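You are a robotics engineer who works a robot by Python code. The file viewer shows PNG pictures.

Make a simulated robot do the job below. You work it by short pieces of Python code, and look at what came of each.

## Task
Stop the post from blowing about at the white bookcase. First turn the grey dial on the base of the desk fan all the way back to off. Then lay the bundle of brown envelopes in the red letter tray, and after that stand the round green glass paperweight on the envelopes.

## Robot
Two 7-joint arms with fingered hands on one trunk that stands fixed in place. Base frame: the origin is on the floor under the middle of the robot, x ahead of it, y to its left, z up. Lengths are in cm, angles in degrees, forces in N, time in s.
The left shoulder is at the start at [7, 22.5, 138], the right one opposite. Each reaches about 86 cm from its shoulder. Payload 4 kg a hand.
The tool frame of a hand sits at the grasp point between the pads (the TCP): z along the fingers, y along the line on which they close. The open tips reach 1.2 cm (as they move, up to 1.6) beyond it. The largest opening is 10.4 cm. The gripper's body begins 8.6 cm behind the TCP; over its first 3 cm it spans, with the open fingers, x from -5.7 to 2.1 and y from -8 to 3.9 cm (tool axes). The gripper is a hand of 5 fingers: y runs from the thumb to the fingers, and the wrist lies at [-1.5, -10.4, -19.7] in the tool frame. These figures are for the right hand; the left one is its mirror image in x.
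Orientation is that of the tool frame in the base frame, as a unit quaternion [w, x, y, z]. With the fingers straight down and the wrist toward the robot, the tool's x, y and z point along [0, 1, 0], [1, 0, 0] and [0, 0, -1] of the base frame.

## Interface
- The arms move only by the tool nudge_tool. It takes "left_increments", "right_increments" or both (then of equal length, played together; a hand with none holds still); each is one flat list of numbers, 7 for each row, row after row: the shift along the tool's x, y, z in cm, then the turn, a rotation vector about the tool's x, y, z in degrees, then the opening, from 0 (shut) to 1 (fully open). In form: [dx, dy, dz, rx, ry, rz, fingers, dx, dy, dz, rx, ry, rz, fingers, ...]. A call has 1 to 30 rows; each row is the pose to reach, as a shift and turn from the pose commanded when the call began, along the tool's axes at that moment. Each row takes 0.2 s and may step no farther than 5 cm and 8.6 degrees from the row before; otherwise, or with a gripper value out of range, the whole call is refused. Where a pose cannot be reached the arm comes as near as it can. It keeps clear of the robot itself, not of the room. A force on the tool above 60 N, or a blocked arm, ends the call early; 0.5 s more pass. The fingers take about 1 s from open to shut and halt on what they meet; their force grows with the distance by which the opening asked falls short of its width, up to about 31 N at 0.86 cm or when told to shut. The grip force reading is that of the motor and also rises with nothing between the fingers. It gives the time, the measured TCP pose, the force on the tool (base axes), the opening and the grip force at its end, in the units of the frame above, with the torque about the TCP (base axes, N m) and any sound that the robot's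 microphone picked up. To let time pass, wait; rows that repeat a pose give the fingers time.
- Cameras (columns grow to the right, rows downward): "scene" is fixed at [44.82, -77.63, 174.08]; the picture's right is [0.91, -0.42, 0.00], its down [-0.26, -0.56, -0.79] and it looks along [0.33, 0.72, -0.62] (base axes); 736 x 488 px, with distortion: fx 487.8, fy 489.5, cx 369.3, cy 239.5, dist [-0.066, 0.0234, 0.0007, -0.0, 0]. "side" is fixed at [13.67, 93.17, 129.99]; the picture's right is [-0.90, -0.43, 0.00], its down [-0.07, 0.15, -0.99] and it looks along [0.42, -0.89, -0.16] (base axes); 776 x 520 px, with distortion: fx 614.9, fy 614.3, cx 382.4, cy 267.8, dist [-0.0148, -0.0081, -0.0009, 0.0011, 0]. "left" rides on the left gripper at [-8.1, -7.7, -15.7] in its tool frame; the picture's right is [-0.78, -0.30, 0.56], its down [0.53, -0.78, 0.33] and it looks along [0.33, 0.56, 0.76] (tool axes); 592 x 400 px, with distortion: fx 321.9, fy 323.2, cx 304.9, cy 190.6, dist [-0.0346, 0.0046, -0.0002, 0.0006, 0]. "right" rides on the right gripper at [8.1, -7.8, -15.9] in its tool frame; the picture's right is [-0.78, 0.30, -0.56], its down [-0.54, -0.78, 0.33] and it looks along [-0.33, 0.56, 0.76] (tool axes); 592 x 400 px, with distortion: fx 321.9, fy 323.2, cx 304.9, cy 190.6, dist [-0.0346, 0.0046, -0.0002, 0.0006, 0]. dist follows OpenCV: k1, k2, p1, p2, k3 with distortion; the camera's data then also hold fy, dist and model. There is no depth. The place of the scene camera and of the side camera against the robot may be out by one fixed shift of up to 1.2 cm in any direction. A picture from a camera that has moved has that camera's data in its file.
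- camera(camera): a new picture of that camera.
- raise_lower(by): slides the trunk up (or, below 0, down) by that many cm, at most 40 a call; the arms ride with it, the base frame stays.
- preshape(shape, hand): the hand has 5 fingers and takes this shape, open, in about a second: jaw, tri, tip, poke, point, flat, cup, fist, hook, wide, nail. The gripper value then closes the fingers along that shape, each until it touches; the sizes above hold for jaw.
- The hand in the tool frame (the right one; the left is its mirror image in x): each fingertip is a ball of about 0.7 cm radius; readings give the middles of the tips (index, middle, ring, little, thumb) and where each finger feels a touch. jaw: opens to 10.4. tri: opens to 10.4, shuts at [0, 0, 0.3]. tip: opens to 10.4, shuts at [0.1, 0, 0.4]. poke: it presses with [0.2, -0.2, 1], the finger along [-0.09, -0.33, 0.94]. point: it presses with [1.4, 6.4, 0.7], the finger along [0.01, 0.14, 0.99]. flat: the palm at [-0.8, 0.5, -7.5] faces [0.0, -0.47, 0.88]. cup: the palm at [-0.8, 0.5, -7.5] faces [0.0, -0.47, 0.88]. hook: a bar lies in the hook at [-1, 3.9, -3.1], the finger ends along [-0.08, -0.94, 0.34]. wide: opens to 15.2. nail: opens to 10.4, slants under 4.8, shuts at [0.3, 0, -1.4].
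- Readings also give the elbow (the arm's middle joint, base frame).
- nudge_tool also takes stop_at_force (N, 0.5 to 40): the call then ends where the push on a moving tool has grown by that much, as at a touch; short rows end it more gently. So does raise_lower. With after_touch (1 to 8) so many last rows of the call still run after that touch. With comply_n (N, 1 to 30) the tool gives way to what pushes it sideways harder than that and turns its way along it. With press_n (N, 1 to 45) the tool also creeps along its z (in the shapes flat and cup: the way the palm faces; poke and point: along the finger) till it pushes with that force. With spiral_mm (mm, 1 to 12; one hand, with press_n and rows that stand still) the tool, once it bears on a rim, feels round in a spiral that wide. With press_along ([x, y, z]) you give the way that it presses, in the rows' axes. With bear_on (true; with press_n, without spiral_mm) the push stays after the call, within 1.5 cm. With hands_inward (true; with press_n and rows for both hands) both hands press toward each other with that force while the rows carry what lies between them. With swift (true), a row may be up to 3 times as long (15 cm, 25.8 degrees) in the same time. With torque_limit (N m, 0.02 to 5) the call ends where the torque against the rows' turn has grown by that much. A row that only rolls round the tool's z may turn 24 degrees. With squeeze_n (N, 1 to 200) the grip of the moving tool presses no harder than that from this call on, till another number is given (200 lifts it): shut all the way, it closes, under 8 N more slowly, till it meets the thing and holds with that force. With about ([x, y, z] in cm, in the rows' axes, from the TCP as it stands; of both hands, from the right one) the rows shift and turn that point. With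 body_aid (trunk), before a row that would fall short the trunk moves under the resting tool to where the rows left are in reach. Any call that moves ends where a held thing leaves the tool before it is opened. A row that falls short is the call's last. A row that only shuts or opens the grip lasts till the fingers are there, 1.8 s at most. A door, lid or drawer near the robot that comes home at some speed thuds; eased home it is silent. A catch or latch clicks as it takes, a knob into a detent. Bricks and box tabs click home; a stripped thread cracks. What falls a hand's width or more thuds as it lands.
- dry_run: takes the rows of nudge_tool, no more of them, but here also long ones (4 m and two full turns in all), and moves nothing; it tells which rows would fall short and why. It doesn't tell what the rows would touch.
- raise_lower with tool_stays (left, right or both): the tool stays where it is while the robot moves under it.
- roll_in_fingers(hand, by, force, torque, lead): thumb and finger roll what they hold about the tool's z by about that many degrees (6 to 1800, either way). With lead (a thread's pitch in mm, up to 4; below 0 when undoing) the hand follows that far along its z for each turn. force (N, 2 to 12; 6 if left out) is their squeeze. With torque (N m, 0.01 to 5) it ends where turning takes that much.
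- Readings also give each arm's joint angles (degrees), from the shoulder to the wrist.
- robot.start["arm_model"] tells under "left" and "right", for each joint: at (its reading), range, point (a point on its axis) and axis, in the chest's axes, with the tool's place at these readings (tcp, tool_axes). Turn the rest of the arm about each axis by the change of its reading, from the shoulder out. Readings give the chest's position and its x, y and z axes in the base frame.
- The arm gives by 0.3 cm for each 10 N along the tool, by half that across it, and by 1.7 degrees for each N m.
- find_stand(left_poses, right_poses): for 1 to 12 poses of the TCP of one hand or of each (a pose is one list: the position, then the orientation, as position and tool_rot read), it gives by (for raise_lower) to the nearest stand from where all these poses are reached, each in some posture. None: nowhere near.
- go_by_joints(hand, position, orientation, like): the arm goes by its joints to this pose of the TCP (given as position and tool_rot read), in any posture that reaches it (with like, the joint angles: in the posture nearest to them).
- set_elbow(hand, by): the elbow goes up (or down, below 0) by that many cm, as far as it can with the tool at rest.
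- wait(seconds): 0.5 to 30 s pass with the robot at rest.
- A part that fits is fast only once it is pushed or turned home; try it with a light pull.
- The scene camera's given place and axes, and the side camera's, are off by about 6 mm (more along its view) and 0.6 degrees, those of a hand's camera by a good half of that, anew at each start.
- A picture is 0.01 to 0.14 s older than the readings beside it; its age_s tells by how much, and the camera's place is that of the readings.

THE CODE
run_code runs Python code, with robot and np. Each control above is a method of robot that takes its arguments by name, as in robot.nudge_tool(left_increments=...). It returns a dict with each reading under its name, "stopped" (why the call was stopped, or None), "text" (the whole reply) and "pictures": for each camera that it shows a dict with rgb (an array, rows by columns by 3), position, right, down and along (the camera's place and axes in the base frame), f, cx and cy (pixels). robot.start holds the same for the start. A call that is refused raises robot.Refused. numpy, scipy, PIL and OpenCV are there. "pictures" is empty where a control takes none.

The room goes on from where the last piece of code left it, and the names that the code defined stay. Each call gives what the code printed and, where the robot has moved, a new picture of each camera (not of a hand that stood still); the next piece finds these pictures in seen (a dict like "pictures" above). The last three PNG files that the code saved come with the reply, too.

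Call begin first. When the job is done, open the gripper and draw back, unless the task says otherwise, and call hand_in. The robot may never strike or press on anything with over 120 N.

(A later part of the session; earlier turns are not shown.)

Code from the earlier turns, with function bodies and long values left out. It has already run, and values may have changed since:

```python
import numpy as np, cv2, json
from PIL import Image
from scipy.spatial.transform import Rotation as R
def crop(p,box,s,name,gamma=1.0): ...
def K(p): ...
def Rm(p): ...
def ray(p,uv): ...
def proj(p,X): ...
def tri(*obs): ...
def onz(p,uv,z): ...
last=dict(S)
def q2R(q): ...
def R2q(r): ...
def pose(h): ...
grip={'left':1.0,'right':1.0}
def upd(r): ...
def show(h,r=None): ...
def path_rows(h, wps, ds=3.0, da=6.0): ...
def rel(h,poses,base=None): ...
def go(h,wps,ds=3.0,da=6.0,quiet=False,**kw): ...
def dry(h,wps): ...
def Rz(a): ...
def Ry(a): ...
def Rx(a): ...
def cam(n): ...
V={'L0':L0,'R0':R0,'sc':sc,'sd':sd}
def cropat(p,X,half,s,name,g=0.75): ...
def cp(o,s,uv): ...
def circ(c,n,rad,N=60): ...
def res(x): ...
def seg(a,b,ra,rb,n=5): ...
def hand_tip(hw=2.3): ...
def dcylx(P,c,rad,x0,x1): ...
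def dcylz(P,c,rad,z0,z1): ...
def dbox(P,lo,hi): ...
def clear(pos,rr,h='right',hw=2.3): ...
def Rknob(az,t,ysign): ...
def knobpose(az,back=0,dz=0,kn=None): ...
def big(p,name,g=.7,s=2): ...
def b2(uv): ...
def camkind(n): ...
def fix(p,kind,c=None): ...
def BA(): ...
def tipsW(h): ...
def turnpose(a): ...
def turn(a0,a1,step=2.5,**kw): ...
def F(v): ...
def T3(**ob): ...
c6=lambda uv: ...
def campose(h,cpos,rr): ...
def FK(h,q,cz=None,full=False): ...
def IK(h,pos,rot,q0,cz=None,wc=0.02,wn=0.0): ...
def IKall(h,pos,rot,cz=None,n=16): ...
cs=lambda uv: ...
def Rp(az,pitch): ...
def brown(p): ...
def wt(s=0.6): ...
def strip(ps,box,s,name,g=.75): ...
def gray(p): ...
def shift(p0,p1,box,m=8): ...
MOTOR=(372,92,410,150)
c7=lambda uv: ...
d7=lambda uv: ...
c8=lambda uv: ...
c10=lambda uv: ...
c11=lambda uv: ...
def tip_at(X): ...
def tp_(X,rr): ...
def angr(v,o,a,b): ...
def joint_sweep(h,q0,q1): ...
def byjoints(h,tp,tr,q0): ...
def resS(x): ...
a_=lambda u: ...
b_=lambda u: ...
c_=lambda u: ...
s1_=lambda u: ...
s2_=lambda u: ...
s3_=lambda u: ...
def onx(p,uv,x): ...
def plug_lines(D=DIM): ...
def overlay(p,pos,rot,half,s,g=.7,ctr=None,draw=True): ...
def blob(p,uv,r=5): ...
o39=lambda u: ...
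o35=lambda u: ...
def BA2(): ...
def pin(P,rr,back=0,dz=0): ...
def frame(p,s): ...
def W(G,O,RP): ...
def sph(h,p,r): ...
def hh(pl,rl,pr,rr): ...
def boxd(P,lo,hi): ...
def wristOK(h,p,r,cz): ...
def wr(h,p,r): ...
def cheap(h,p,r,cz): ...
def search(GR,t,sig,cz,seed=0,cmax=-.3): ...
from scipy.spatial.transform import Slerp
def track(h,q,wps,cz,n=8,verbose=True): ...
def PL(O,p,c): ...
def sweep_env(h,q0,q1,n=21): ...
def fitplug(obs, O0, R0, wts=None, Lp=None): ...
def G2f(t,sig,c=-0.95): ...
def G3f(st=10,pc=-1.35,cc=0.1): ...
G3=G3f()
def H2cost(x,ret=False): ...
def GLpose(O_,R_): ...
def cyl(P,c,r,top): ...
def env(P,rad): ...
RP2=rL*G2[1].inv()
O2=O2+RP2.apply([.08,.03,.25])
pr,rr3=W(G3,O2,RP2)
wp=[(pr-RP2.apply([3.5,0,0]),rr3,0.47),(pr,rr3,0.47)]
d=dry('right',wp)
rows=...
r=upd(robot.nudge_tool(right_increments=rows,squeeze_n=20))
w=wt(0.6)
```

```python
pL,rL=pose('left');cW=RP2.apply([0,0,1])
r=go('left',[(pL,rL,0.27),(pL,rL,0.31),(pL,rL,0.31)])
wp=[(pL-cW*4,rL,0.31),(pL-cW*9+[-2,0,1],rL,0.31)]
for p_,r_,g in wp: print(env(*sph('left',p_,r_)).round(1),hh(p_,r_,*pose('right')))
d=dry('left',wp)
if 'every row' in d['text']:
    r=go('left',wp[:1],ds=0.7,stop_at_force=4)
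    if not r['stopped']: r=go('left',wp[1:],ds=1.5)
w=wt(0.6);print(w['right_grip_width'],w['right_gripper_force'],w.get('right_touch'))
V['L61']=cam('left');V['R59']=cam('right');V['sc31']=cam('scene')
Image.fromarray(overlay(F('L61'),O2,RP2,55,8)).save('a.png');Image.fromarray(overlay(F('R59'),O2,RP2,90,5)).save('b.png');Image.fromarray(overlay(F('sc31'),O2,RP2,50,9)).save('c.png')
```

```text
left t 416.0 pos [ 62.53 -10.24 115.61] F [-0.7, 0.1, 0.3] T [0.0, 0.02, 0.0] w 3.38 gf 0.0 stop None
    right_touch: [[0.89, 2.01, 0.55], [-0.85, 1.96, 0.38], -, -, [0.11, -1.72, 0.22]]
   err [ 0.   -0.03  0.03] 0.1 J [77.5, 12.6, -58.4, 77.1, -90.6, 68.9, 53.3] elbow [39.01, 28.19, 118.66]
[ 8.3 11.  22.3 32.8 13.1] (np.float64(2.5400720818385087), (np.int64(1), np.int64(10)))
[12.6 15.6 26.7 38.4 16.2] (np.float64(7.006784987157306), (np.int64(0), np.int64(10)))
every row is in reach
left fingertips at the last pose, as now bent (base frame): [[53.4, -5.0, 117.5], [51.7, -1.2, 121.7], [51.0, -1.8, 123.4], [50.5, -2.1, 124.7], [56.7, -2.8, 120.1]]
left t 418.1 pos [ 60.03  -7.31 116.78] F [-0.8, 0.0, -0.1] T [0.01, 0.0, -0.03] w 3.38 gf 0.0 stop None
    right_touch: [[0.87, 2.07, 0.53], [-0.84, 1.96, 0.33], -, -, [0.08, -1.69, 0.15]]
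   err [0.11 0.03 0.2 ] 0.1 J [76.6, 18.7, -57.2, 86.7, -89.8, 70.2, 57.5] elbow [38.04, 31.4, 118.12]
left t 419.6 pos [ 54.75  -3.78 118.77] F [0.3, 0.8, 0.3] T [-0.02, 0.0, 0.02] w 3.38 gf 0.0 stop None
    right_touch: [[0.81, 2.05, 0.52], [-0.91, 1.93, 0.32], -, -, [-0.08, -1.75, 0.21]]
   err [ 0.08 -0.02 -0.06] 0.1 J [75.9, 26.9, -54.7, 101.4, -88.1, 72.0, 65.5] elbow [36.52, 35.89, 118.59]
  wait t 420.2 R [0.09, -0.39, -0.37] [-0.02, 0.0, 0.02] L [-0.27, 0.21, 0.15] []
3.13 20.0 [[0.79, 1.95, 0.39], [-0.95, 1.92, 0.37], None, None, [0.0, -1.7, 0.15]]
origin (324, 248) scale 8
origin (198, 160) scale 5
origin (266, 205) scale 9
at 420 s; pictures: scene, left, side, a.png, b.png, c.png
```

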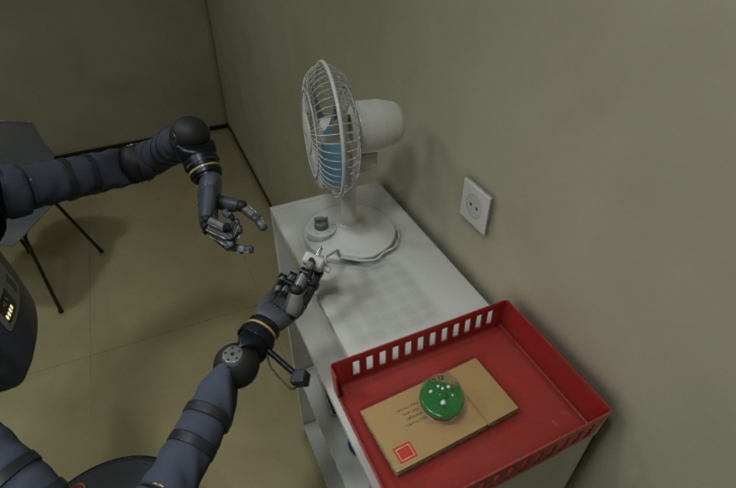

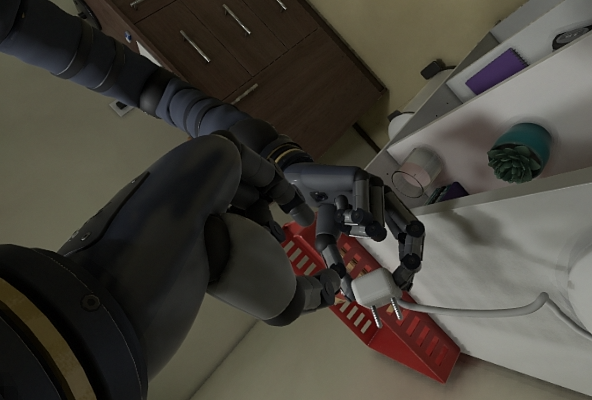

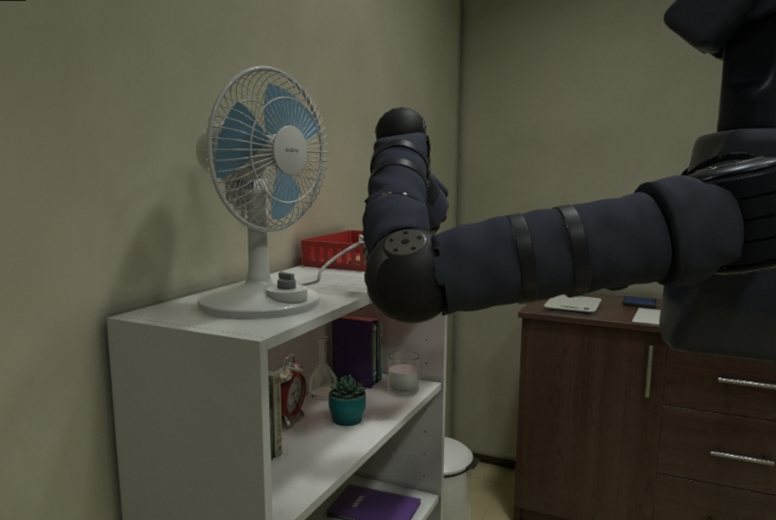

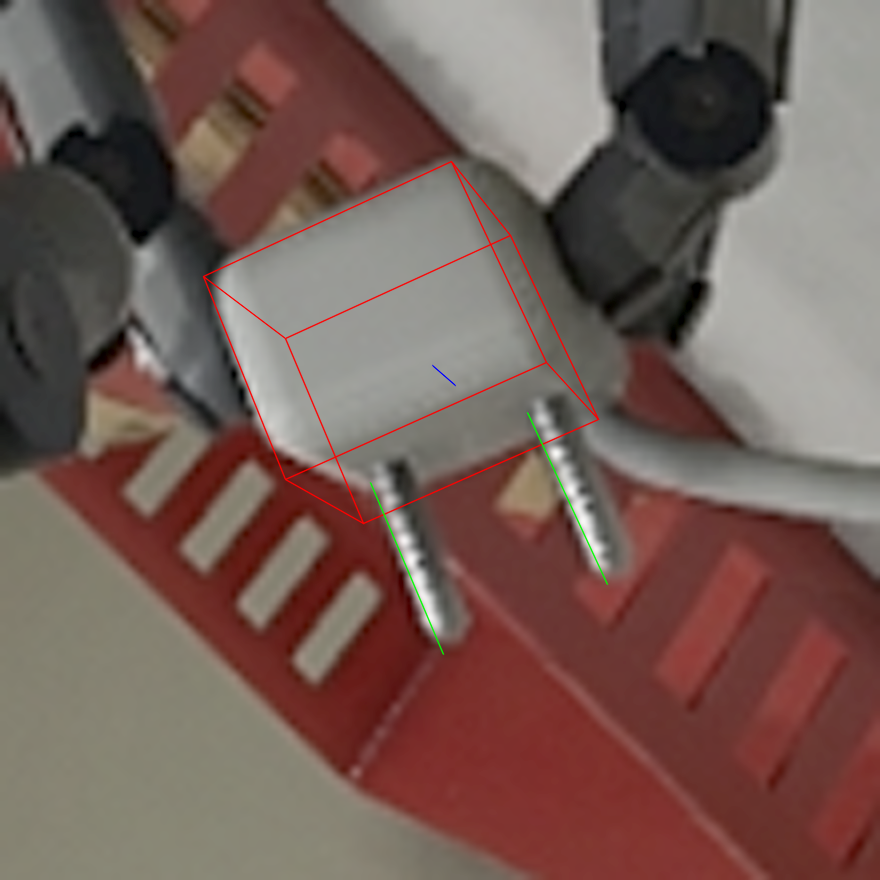

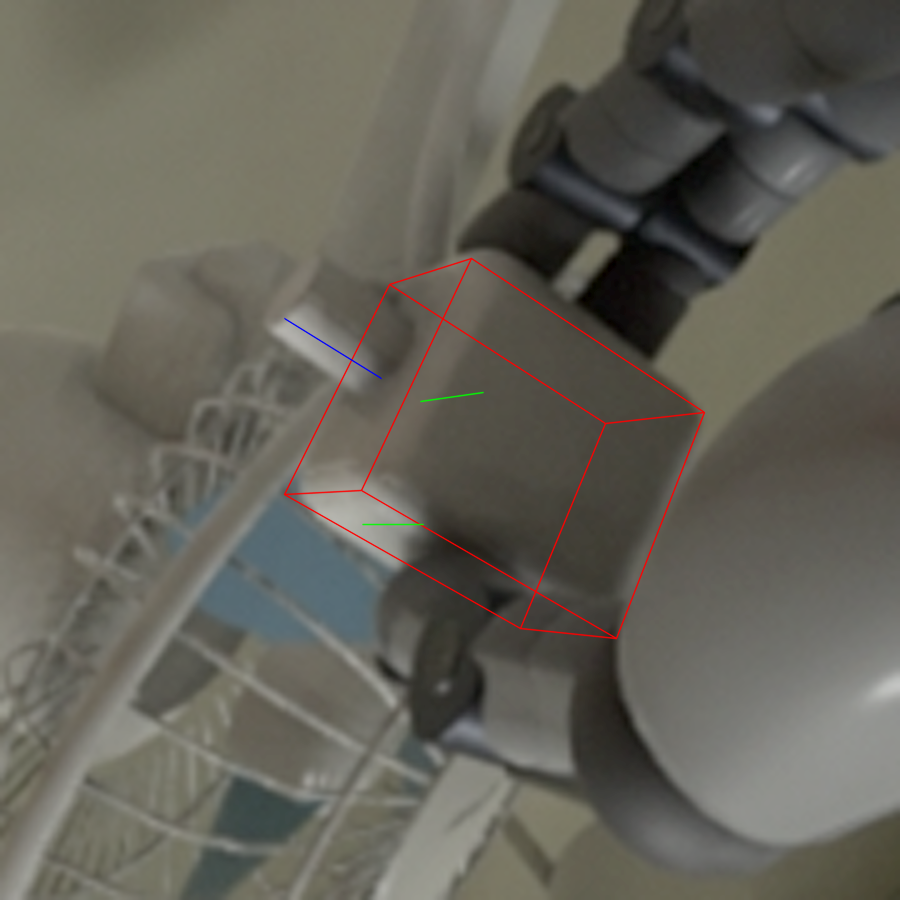

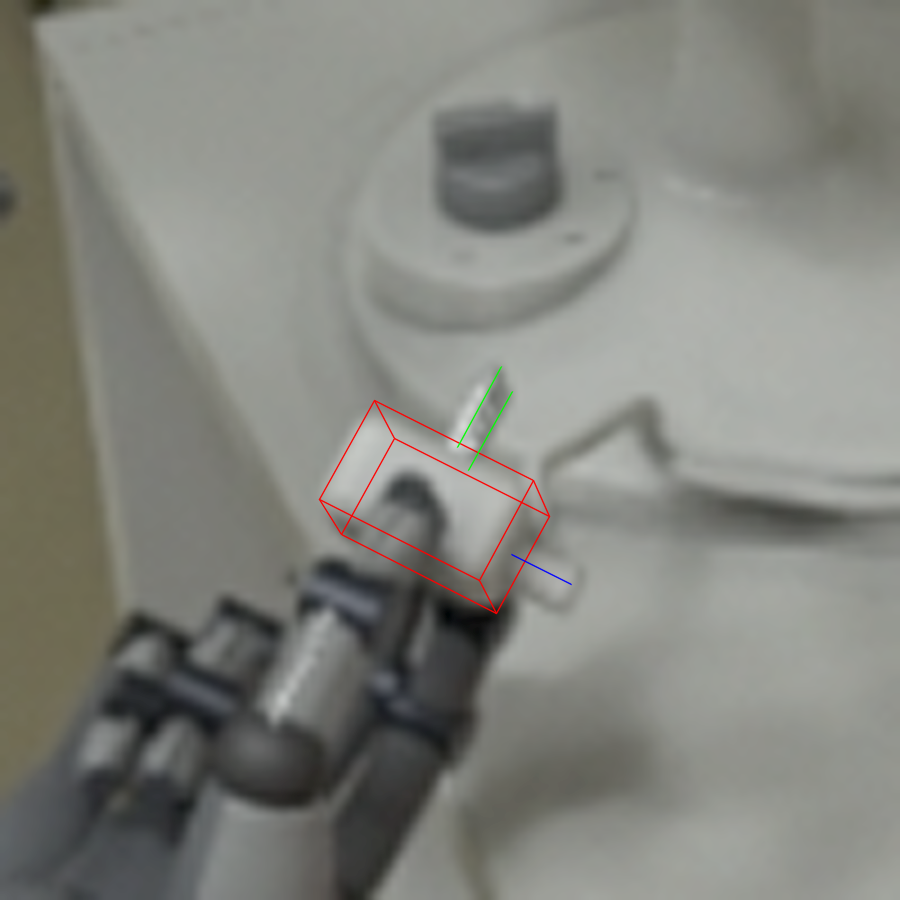

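```python
pR,rR=pose('right');O2=O2+RP2.apply([-.03,-.1,0])
G3m=(RP2.inv().apply(pR-O2),RP2.inv()*rR);print(G3m[0].round(2),G3m[1].as_matrix().round(3))
pL,rL=pose('left');wp=[(np.array([50,6,124.]),rL,0.31)]
d=dry('left',wp)
if 'every row' in d['text']: r=go('left',wp,ds=2.5)
RINS=frame([1,0,0],[0,-1,0]);print(RINS.as_matrix())
sl=Slerp([0,1],R.concatenate([RP2,RINS]));print(np.degrees((RP2.inv()*RINS).magnitude()))
PLs=[([65,-11.5,118.5],sl(.25)),([67,-13.5,120],sl(.55)),([70,-16,121],sl(.85)),([74,-17.5,121.5],RINS),([80,-18,122],RINS),([87,-17,122],RINS),([90.5,-16,122],RINS),([94.05,-16,122],RINS)]
wps=[W(G3m,np.array(o,float),r_) for o,r_ in PLs]
for (p_,r_),(o,rp) in zip(wps,PLs): print(p_.round(1),env(*sph('right',p_,r_)).round(1),round(hh(*pose('left'),p_,r_)[0],1),'cord',np.linalg.norm(np.array(o)+rp.apply([-1.3,0,2.7])-[88,3,106]).round(1))
d=dry('right',[(p_,r_,0.) for p_,r_ in wps])
```

```text
[-1.72  0.16  0.14] [[ 0.001  0.167  0.986]
 [ 0.001 -0.986  0.167]
 [ 1.     0.001 -0.002]]
every row is in reach
left fingertips at the last pose, as now bent (base frame): [[48.5, 4.8, 122.6], [46.9, 8.4, 126.7], [46.3, 7.9, 128.5], [45.8, 7.6, 129.7], [51.9, 6.9, 125.1]]
left t 421.9 pos [ 49.92   5.88 123.89] F [0.9, -0.5, -0.1] T [-0.02, -0.02, 0.01] w 3.38 gf 0.0 stop None
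    right_touch: [[0.75, 2.0, 0.49], [-0.88, 1.83, 0.44], -, -, [-0.01, -1.73, 0.19]]
   err [-0.08 -0.12 -0.11] 0.1 J [76.9, 41.8, -45.1, 111.7, -75.5, 78.8, 65.8] elbow [32.04, 43.48, 120.02]
[[ 1.  0.  0.]
 [ 0. -1.  0.]
 [ 0.  0. -1.]]
75.99146763598107
[ 63.6 -12.2 117.7] [10.2  6.4  4.3 18.6 12.5] 16.1 cord 29.9
[ 65.4 -14.  119.4] [ 9.9  9.   6.3 20.5 13.4] 16.7 cord 30.0
[ 68.3 -16.2 120.7] [ 9.1 10.3  7.1 21.4 14.8] 18.7 cord 29.8
[ 72.3 -17.7 121.4] [ 8.7  9.2  6.1 19.8 15.3] 21.7 cord 28.6
[ 78.3 -18.2 121.9] [ 7.7  6.4  5.  16.  14.8] 25.4 cord 26.5
[ 85.3 -17.2 121.9] [ 6.6  6.1  5.9 14.5 13.8] 27.5 cord 24.1
[ 88.8 -16.2 121.9] [ 5.9  6.1  6.9 15.1 13.4] 28.4 cord 23.2
[ 92.3 -16.2 121.9] [ 7.4  6.1  6.9 15.3 13.9] 30.4 cord 23.7
every row is in reach
right fingertips at the last pose, as now bent (base frame): [[93.1, -13.8, 121.3], [92.9, -14.0, 123.0], [85.7, -15.5, 124.6], [85.1, -15.5, 125.8], [92.1, -18.4, 122.1]]
at 422 s; pictures: scene, left, side
```

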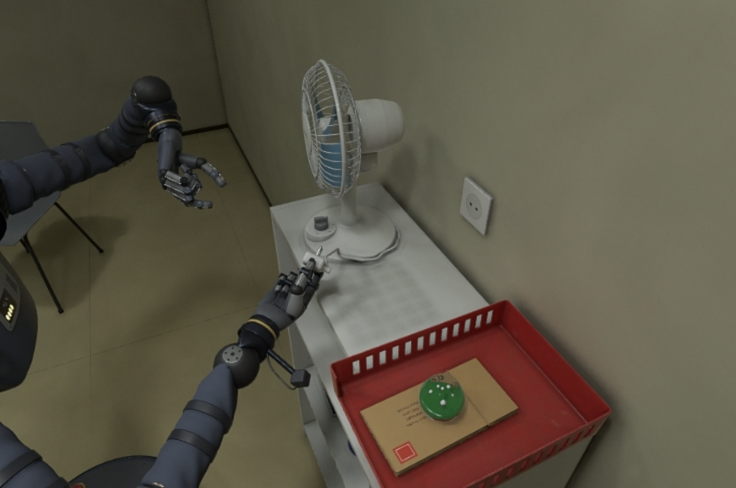

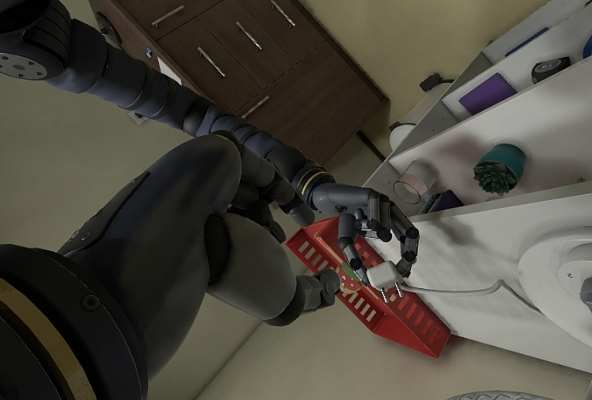

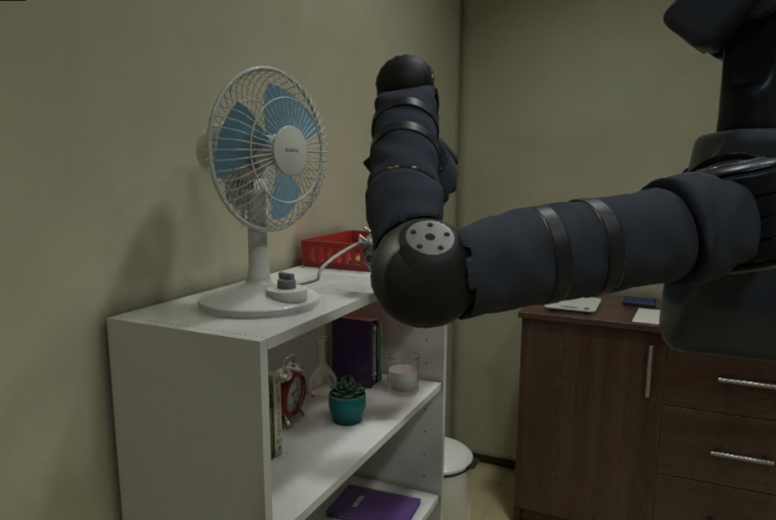

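```python
r=go('right',[(p_,r_,0.) for p_,r_ in wps[:5]],ds=1.0,da=4,squeeze_n=20)
w=wt(0.5);print(w['right_grip_width'],w['right_gripper_force'],w.get('right_touch'))
def plugW(G=None):
    G=G or G3m;pR,rR=pose('right');RPn=rR*G[1].inv();return pR-RPn.apply(G[0]),RPn
O3,RP3=plugW();print(O3)
V['L62']=cam('left');V['R60']=cam('right');V['sc32']=cam('scene');V['sd32']=cam('side')
Image.fromarray(overlay(F('R60'),O3,RP3,90,5)).save('b.png');Image.fromarray(overlay(F('sc32'),O3,RP3,35,12)).save('c.png');big(V['R60'],'a.png')
print(shift(V['sc16'],V['sc32'],MOTOR))
```

```text
right t 428.0 pos [ 78.25 -18.13 121.87] F [1.4, 1.0, -1.2] T [0.0, -0.01, 0.02] w 3.14 gf 20.3 stop None
    right_touch: [[0.92, 1.95, 0.35], [-0.79, 1.84, 0.36], -, -, [0.04, -1.81, 0.18]]
   err [-0.03  0.03  0.01] 0.3 J [69.4, 39.9, -59.5, 84.7, 34.1, -18.0, -53.5] elbow [32.2, -42.48, 115.95]
  wait t 428.5 R [-0.37, -0.16, -0.99] [-0.03, -0.03, 0.01] L [-0.12, 0.01, 0.22] []
3.15 19.7 [[0.92, 2.02, 0.41], [-0.87, 1.79, 0.28], None, None, [-0.04, -1.88, 0.21]]
[ 79.93286405 -17.94909121 122.05109386]
origin (197, 155) scale 5
origin (377, 194) scale 12
[0. 0.]
at 429 s; pictures: scene, right, side, b.png, c.png, a.png
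```

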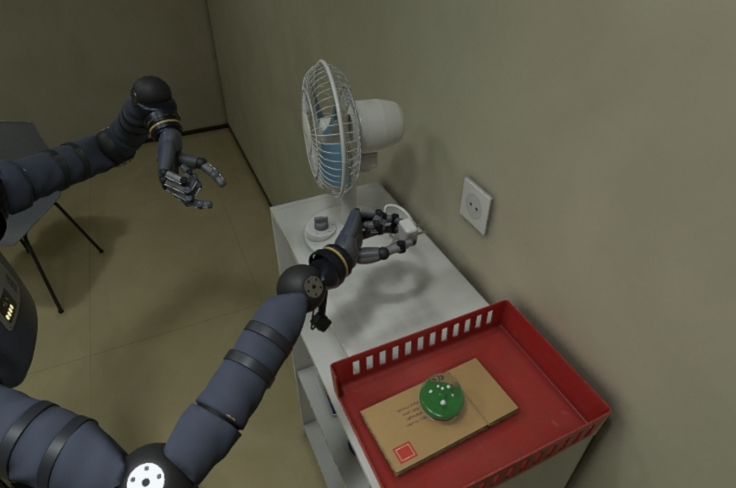

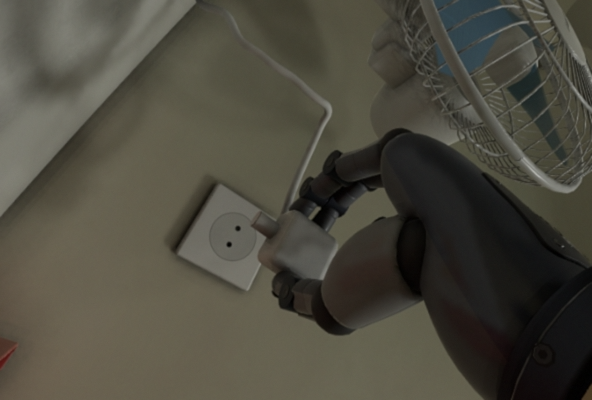

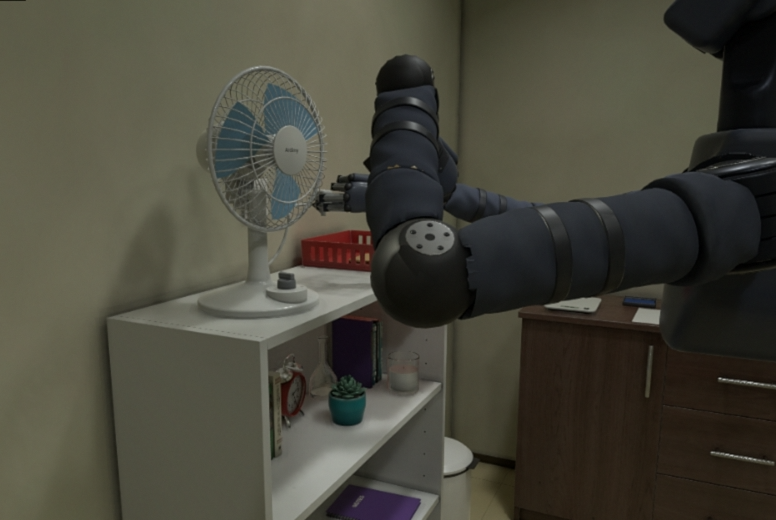

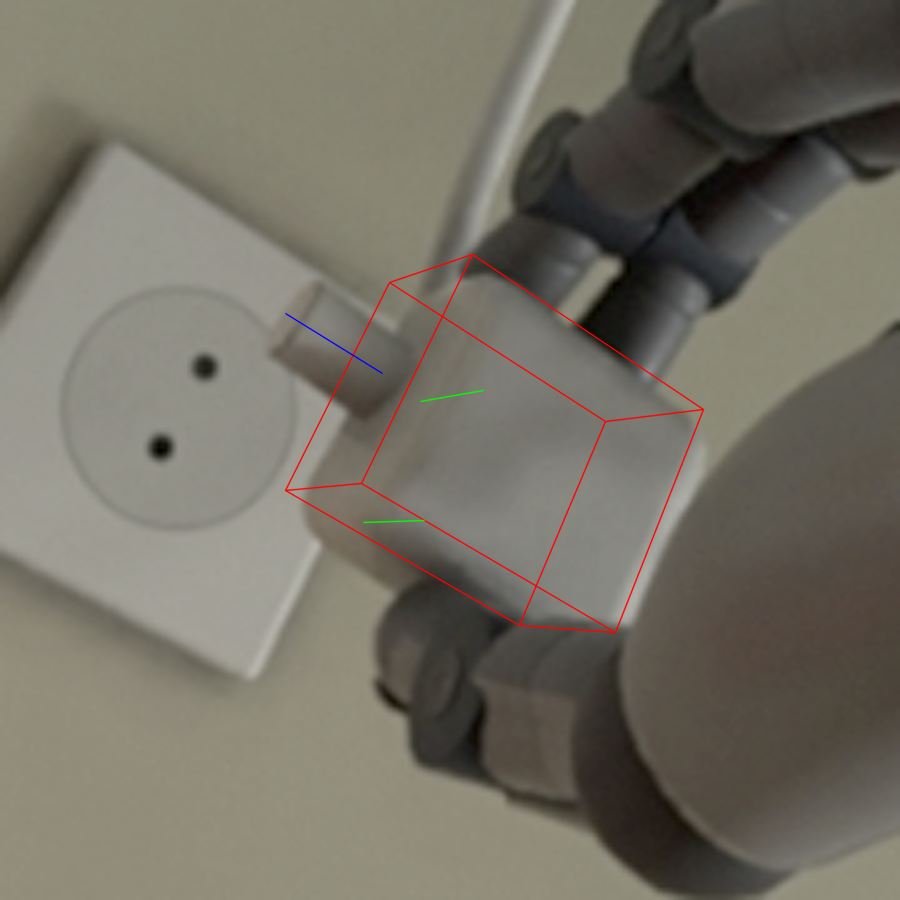

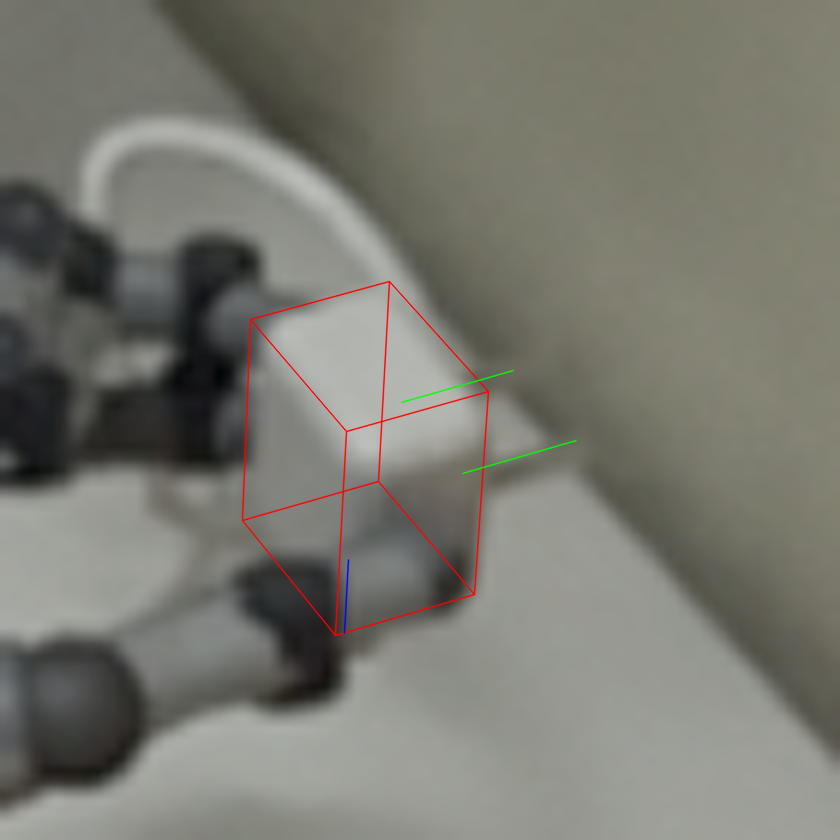

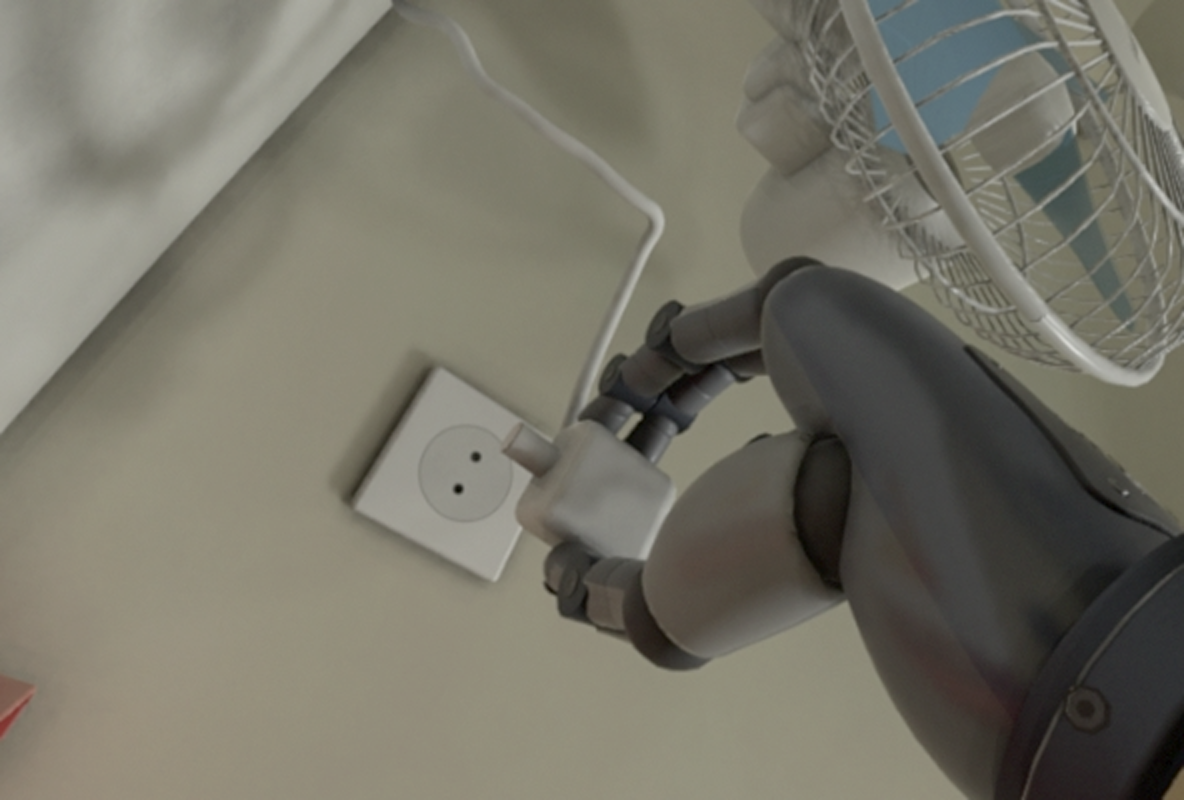

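```python
CL=np.array([-8.1,-7.7,-15.7]);ML=np.array([[-0.78,-0.30,0.56],[0.53,-0.78,0.33],[0.33,0.56,0.76]]).T;u_,_,v_=np.linalg.svd(ML);ML=u_@v_
def viewpose(C,T,uv,roll):
    d=np.array([(uv[0]-304.9)/321.9,(uv[1]-190.6)/323.2,1]);d=ML@d/np.linalg.norm(d);w=np.array(T,float)-C;w/=np.linalg.norm(w)
    a=np.cross(d,w);r0=R.from_rotvec(a/np.linalg.norm(a)*np.arccos(d@w));r=R.from_rotvec(w*np.radians(roll))*r0
    return np.array(C)-r.apply(CL),r
def findview(T,Cs,rp,minenv=5,n=12):
    out=[];qL=np.array(last['left_joint angles']);pL,rL=pose('left')
    for C in Cs:
        for uv in ((420,130),(450,270),(300,70),(480,190)):
            for roll in range(0,360,15):
                p_,r_=viewpose(np.array(C,float),T,uv,roll);L,ang,e=cheap('left',p_,r_,last['chest position'][2])
                if L>60 or L<30 or ang>80 or e<minenv or min(hh(p_,r_,*x)[0] for x in rp)<4: continue
                out.append((np.degrees((rL.inv()*r_).magnitude()),C,uv,roll,p_,r_,L,ang,e))
    out.sort(key=lambda a:a[0])
    for o in out[:n]: print(round(o[0]),o[1:4],o[4].round(),np.round(o[6:]))
    return out
rp=[pose('right'),W(G3m,np.array([73,-17,121.5]),RINS)]
vw=findview([76,-17,121],[(60,0,124),(58,2,126),(60,-4,132)],rp)
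```

```text
at 429 s; pictures: none, as the robot has not moved
```

```python
vw=findview([75,-17,121],[(56,6,124),(54,6,128),(58,8,122),(52,0,135),(60,4,128),(56,-4,140)],rp,minenv=4,n=20)
```

```text
27 ((52, 0, 135), (480, 190), 195) [ 64. -15. 135.] [53. 51.  8.]
32 ((54, 6, 128), (480, 190), 165) [ 63. -10. 133.] [48. 46.  5.]
36 ((52, 0, 135), (420, 130), 240) [ 65. -14. 135.] [52. 43.  7.]
37 ((52, 0, 135), (480, 190), 180) [ 65. -14. 136.] [54. 49.  6.]
38 ((52, 0, 135), (420, 130), 225) [ 66. -13. 136.] [53. 44.  5.]
41 ((52, 0, 135), (450, 270), 165) [ 65. -15. 133.] [56. 60.  6.]
55 ((52, 0, 135), (450, 270), 150) [ 66. -13. 134.] [56. 57.  4.]
56 ((56, -4, 140), (300, 70), 330) [ 71. -16. 137.] [59. 46.  8.]
60 ((52, 0, 135), (300, 70), 300) [ 67. -12. 137.] [51. 34.  5.]
61 ((56, -4, 140), (300, 70), 345) [ 69. -17. 137.] [57. 40.  9.]
66 ((52, 0, 135), (300, 70), 315) [ 66. -14. 136.] [50. 27.  7.]
71 ((54, 6, 128), (300, 70), 285) [ 64.  -9. 134.] [44.  5.  4.]
91 ((58, 8, 122), (450, 270), 255) [ 65.  -8. 115.] [45. 22.  5.]
99 ((58, 8, 122), (480, 190), 255) [ 61. -10. 115.] [44. 36.  6.]
105 ((54, 6, 128), (450, 270), 285) [ 64.  -6. 117.] [42. 18.  7.]
108 ((54, 6, 128), (480, 190), 285) [ 60.  -8. 116.] [41. 29.  9.]
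117 ((56, 6, 124), (480, 190), 285) [ 63.  -9. 114.] [44. 26.  5.]
120 ((54, 6, 128), (450, 270), 300) [ 65.  -5. 117.] [43. 13.  4.]
122 ((52, 0, 135), (480, 190), 330) [ 60.  -8. 119.] [42. 41.  7.]
122 ((54, 6, 128), (480, 190), 300) [ 62.  -6. 115.] [41. 27.  7.]
at 429 s; pictures: none, as the robot has not moved
```

```python
p_,r_=vw[1][4],vw[1][5]
wp=[(p_,r_,0.31)]
print(min(env(*sph('left',a,b)).min() for a,b,g in path_rows('left',wp,2,5)))
d=dry('left',wp)
if 'every row' in d['text']:
    r=go('left',wp,ds=2,da=5)
    O3,RP3=plugW();print(O3)
    V['L63']=cam('left');V['R61']=cam('right');V['sc33']=cam('scene')
    big(V['L63'],'a.png');Image.fromarray(overlay(F('L63'),O3,RP3,45,10)).save('b.png');cropat(V['sc33'],[84,-10,118],60,8,'c.png')
```

```text
4.764907181240224
every row is in reach
left fingertips at the last pose, as now bent (base frame): [[62.1, -12.4, 131.9], [59.0, -8.0, 133.7], [58.2, -7.8, 135.5], [57.5, -7.8, 136.7], [64.4, -8.5, 133.5]]
left t 431.5 pos [ 62.84 -10.39 132.69] F [0.5, 0.2, 0.0] T [-0.02, -0.01, 0.04] w 3.38 gf 0.0 stop None
    right_touch: [[0.9, 2.01, 0.39], [-0.77, 1.76, 0.32], -, -, [0.01, -1.76, 0.18]]
   err [-0.11  0.03  0.04] 0.3 J [80.2, 15.6, -50.3, 90.2, -104.6, 49.6, 78.2] elbow [38.86, 29.91, 120.2]
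[ 79.92286405 -17.94909121 122.05109386]
origin (439, 174) scale 10
c.png origin 345 160 scale 8
at 432 s; pictures: scene, left, side, a.png, b.png, c.png
```

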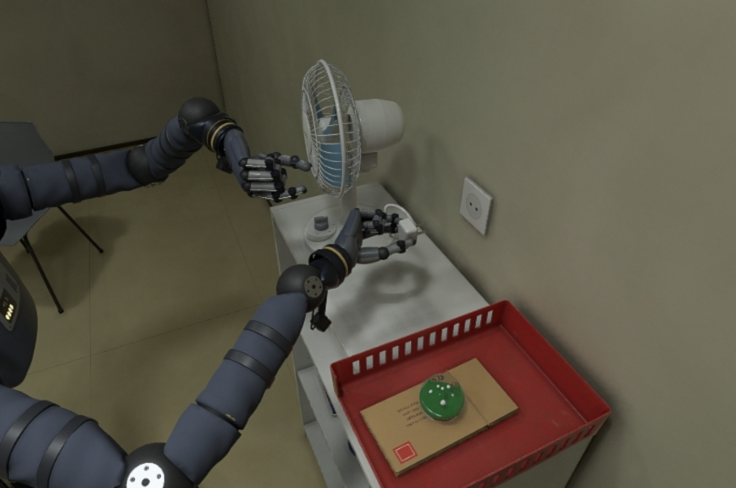

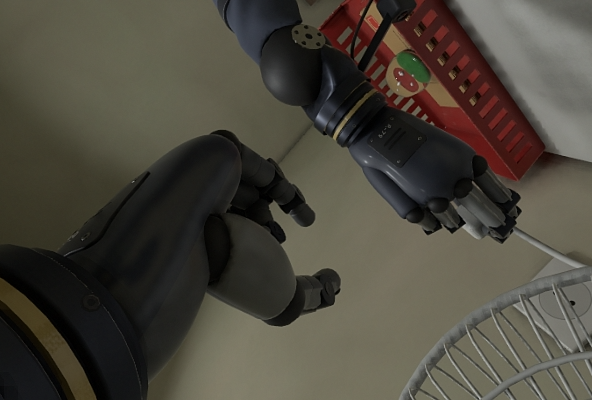

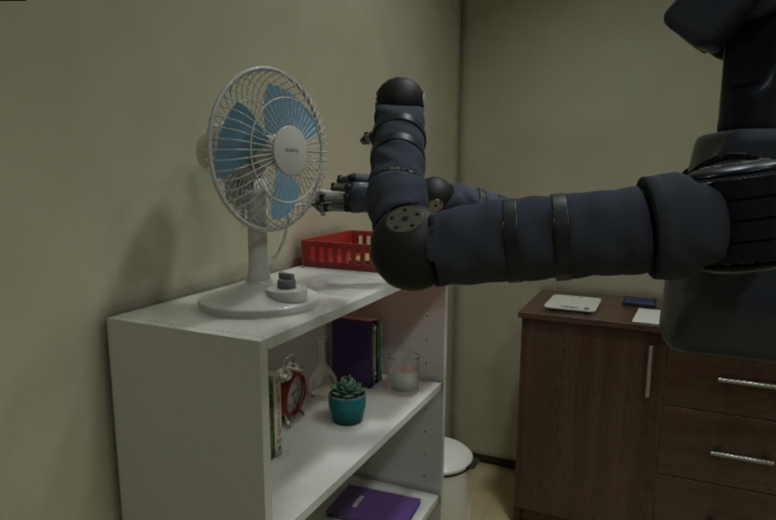

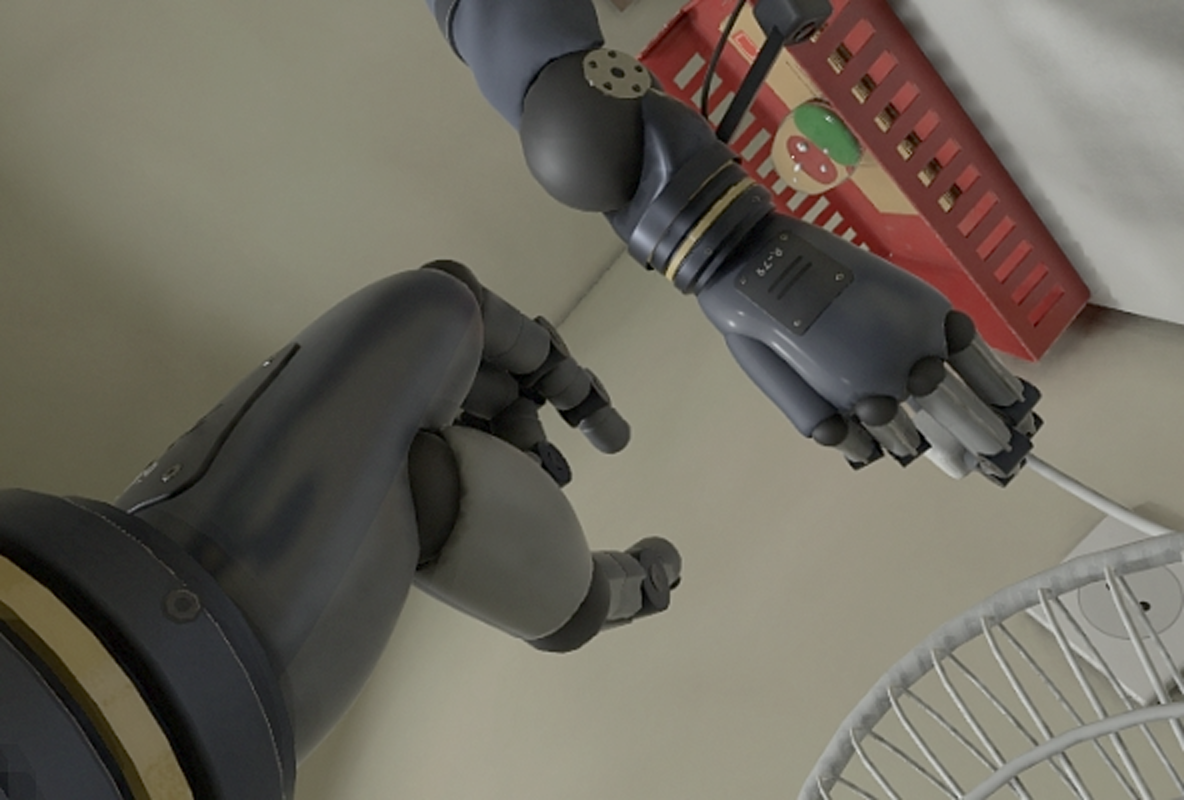

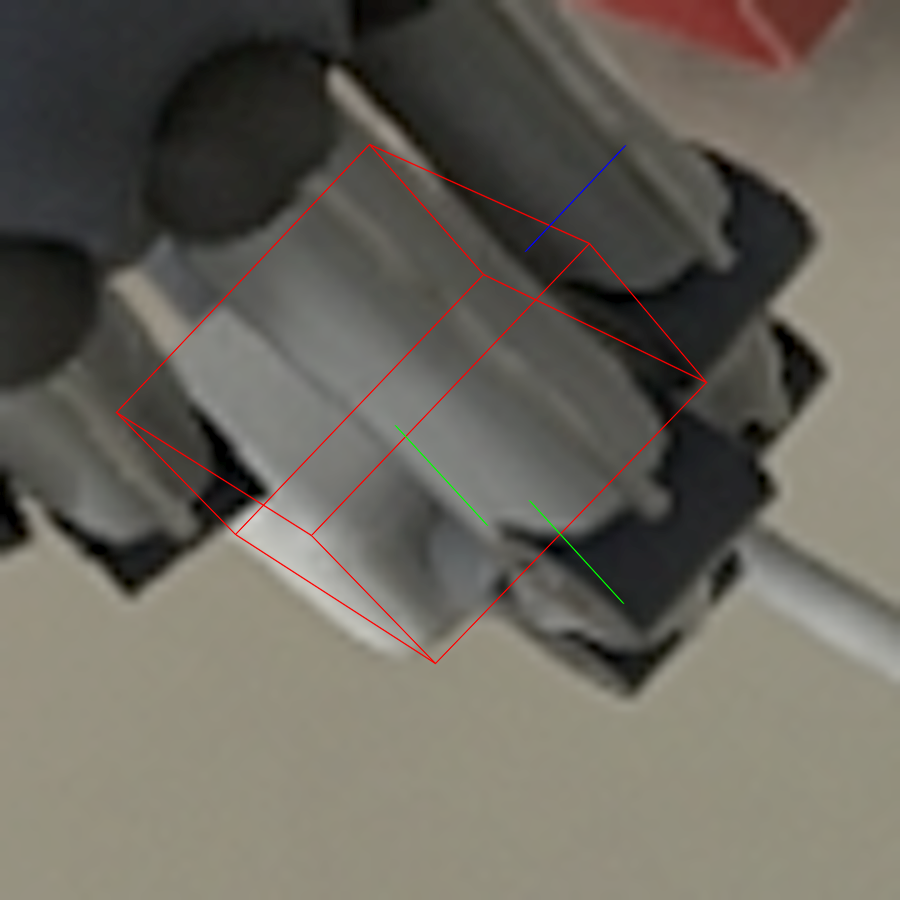

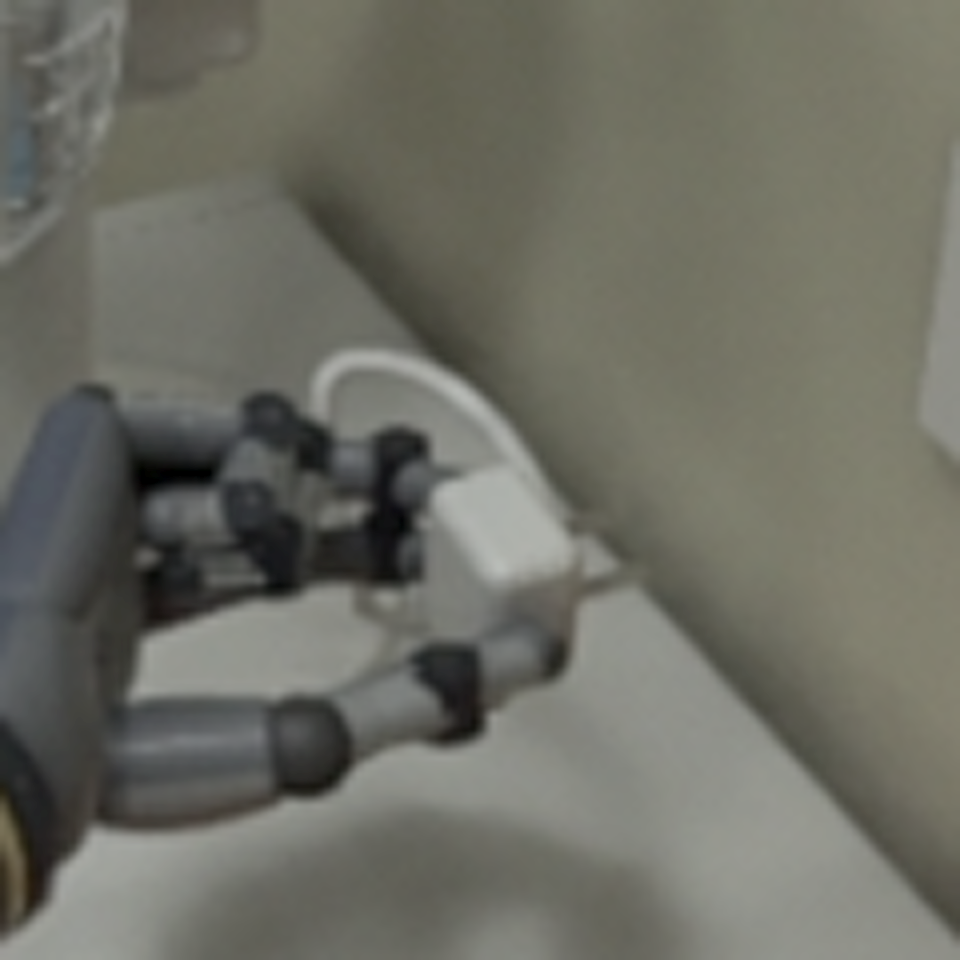

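```python
def dense(pts,n=20):
    pts=np.array(pts,float);return np.vstack([np.linspace(a,b,n,endpoint=False) for a,b in zip(pts[:-1],pts[1:])]+[pts[-1:]])
scp=dense([cp((345,160),8,u) for u in [(575,545),(545,495),(510,445),(470,402),(420,368),(370,355),(330,370),(318,410)]])
for u in [(568,430),(580,395),(597,355),(620,300),(645,245),(657,220),(630,192),(590,160)]:
    uv=cp((0,0),2,u);res=[T3(R61=uv,sc33=tuple(s_)) for s_ in scp];i=int(np.argmin([x[1][0] for x in res]));print(u,res[i],i,'plug frame',RP3.inv().apply(res[i][0]-O3).round(1))
crop(V['R61'],(240,170,360,300),7,'a.png',.6)
```

```text
(568, 430) (array([ 81.5 , -15.7 , 121.48]), [0.01, 0.01]) 13 plug frame [ 1.6 -2.3  0.6]
(580, 395) (array([ 81.74, -14.19, 121.4 ]), [0.0, 0.0]) 27 plug frame [ 1.8 -3.8  0.7]
(597, 355) (array([ 81.89, -12.33, 121.37]), [0.01, 0.01]) 45 plug frame [ 2.  -5.6  0.7]
(620, 300) (array([ 81.82,  -9.78, 121.17]), [0.02, 0.02]) 69 plug frame [ 1.9 -8.2  0.9]
(645, 245) (array([ 81.07,  -7.44, 120.82]), [0.01, 0.01]) 98 plug frame [  1.1 -10.5   1.2]
(657, 220) (array([ 80.06,  -6.97, 120.43]), [0.04, 0.04]) 120 plug frame [  0.1 -11.    1.6]
(630, 192) (array([ 81.47,  -5.48, 119.34]), [0.0, 0.0]) 109 plug frame [  1.5 -12.5   2.7]
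(590, 160) (array([ 83.67,  -3.63, 117.62]), [0.0, 0.0]) 90 plug frame [  3.7 -14.3   4.5]
at 432 s; pictures: a.png
```

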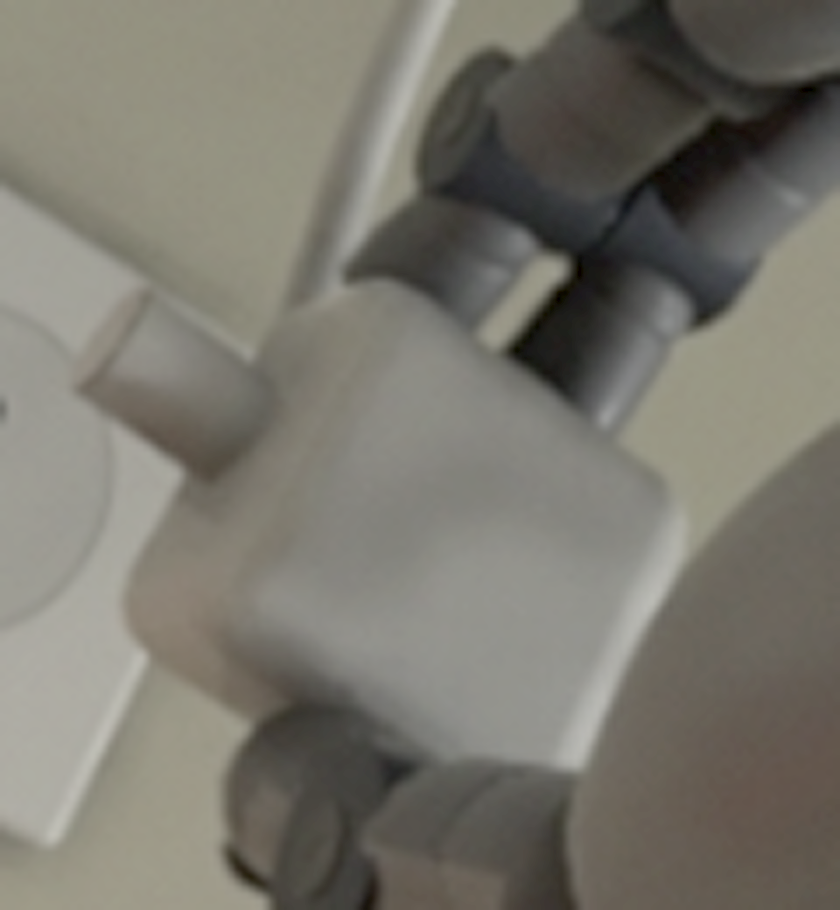

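```python
pL,rL=pose('left');wp=[(np.array([50,8,130.]),rL,0.31)]
d=dry('left',wp)
if 'every row' in d['text']: r=go('left',wp,ds=2.5)
def RW(o,rot=None): p_,r_=W(G3m,np.array(o,float),rot or RINS);return (p_,r_,0.)
wp=[RW([82,-20,128]),RW([87,-20.5,128.5]),RW([90,-20.5,127.5])]
for p_,r_,g in wp: print(env(*sph('right',p_,r_)).round(1))
d=dry('right',wp)
if 'every row' in d['text']:
    r=go('right',wp[:1],ds=0.8,stop_at_force=3)
    V['R62']=cam('right');big(V['R62'],'a.png')
    if not r['stopped']: r=go('right',wp[1:],ds=0.8,stop_at_force=3)
    w=wt(1.0)
    V['R63']=cam('right');V['sc34']=cam('scene');big(V['R63'],'b.png');cropat(V['sc34'],[88,-13,120],70,7,'c.png')
    print(shift(V['sc16'],V['sc34'],MOTOR))
```

```text
every row is in reach
left fingertips at the last pose, as now bent (base frame): [[49.3, 6.0, 129.2], [46.1, 10.4, 131.0], [45.3, 10.5, 132.7], [44.6, 10.6, 133.9], [51.5, 9.8, 130.7]]
left t 434.0 pos [ 50.01   7.99 129.99] F [-0.5, 0.1, -0.7] T [0.05, 0.04, 0.01] w 3.38 gf 0.0 stop None
    right_touch: [[0.91, 1.93, 0.5], [-0.78, 1.85, 0.27], -, -, [-0.01, -1.88, 0.17]]
   err [ 0.01 -0.01 -0.01] 0.1 J [62.8, 51.1, -32.6, 125.9, -87.4, 51.4, 79.2] elbow [26.72, 47.33, 115.89]
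[ 7.4 12.1  7.2 15.2 18.1]
[ 8.1 12.6  7.4 13.5 18.7]
[ 9.  11.6  6.5 12.6 18.8]
every row is in reach
right fingertips at the last pose, as now bent (base frame): [[89.1, -18.5, 126.5], [89.0, -18.6, 128.2], [81.8, -20.1, 129.8], [81.2, -20.1, 131.0], [88.3, -23.0, 127.2]]
right t 437.3 pos [ 80.31 -20.34 127.85] F [0.7, 0.1, -1.8] T [0.0, 0.0, 0.04] w 3.15 gf 19.6 stop None
    right_touch: [[0.81, 1.99, 0.41], [-0.87, 1.82, 0.31], -, -, [0.09, -1.8, 0.19]]
   err [ 0.03 -0.18 -0.01] 0.3 J [84.4, 41.2, -72.2, 77.2, 52.1, -14.4, -60.5] elbow [32.94, -43.03, 122.44]
right t 441.0 pos [ 88.32 -20.68 127.29] F [0.1, -0.9, -0.8] T [0.01, -0.02, 0.0] w 3.15 gf 19.9 stop None
    right_touch: [[0.75, 1.97, 0.36], [-0.92, 1.87, 0.33], -, -, [0.04, -1.7, 0.19]]
   err [ 0.04 -0.02 -0.07] 0.3 J [85.0, 25.3, -65.0, 46.1, 107.6, -16.4, -126.0] elbow [37.62, -34.77, 122.42]
  wait t 442.0 R [-0.53, 0.49, -1.0] [0.02, -0.02, -0.04] L [0.0, -0.22, 0.01] []
c.png origin 361 145 scale 7
[0. 0.]
at 442 s; pictures: scene, right, left, side, a.png, b.png, c.png
```

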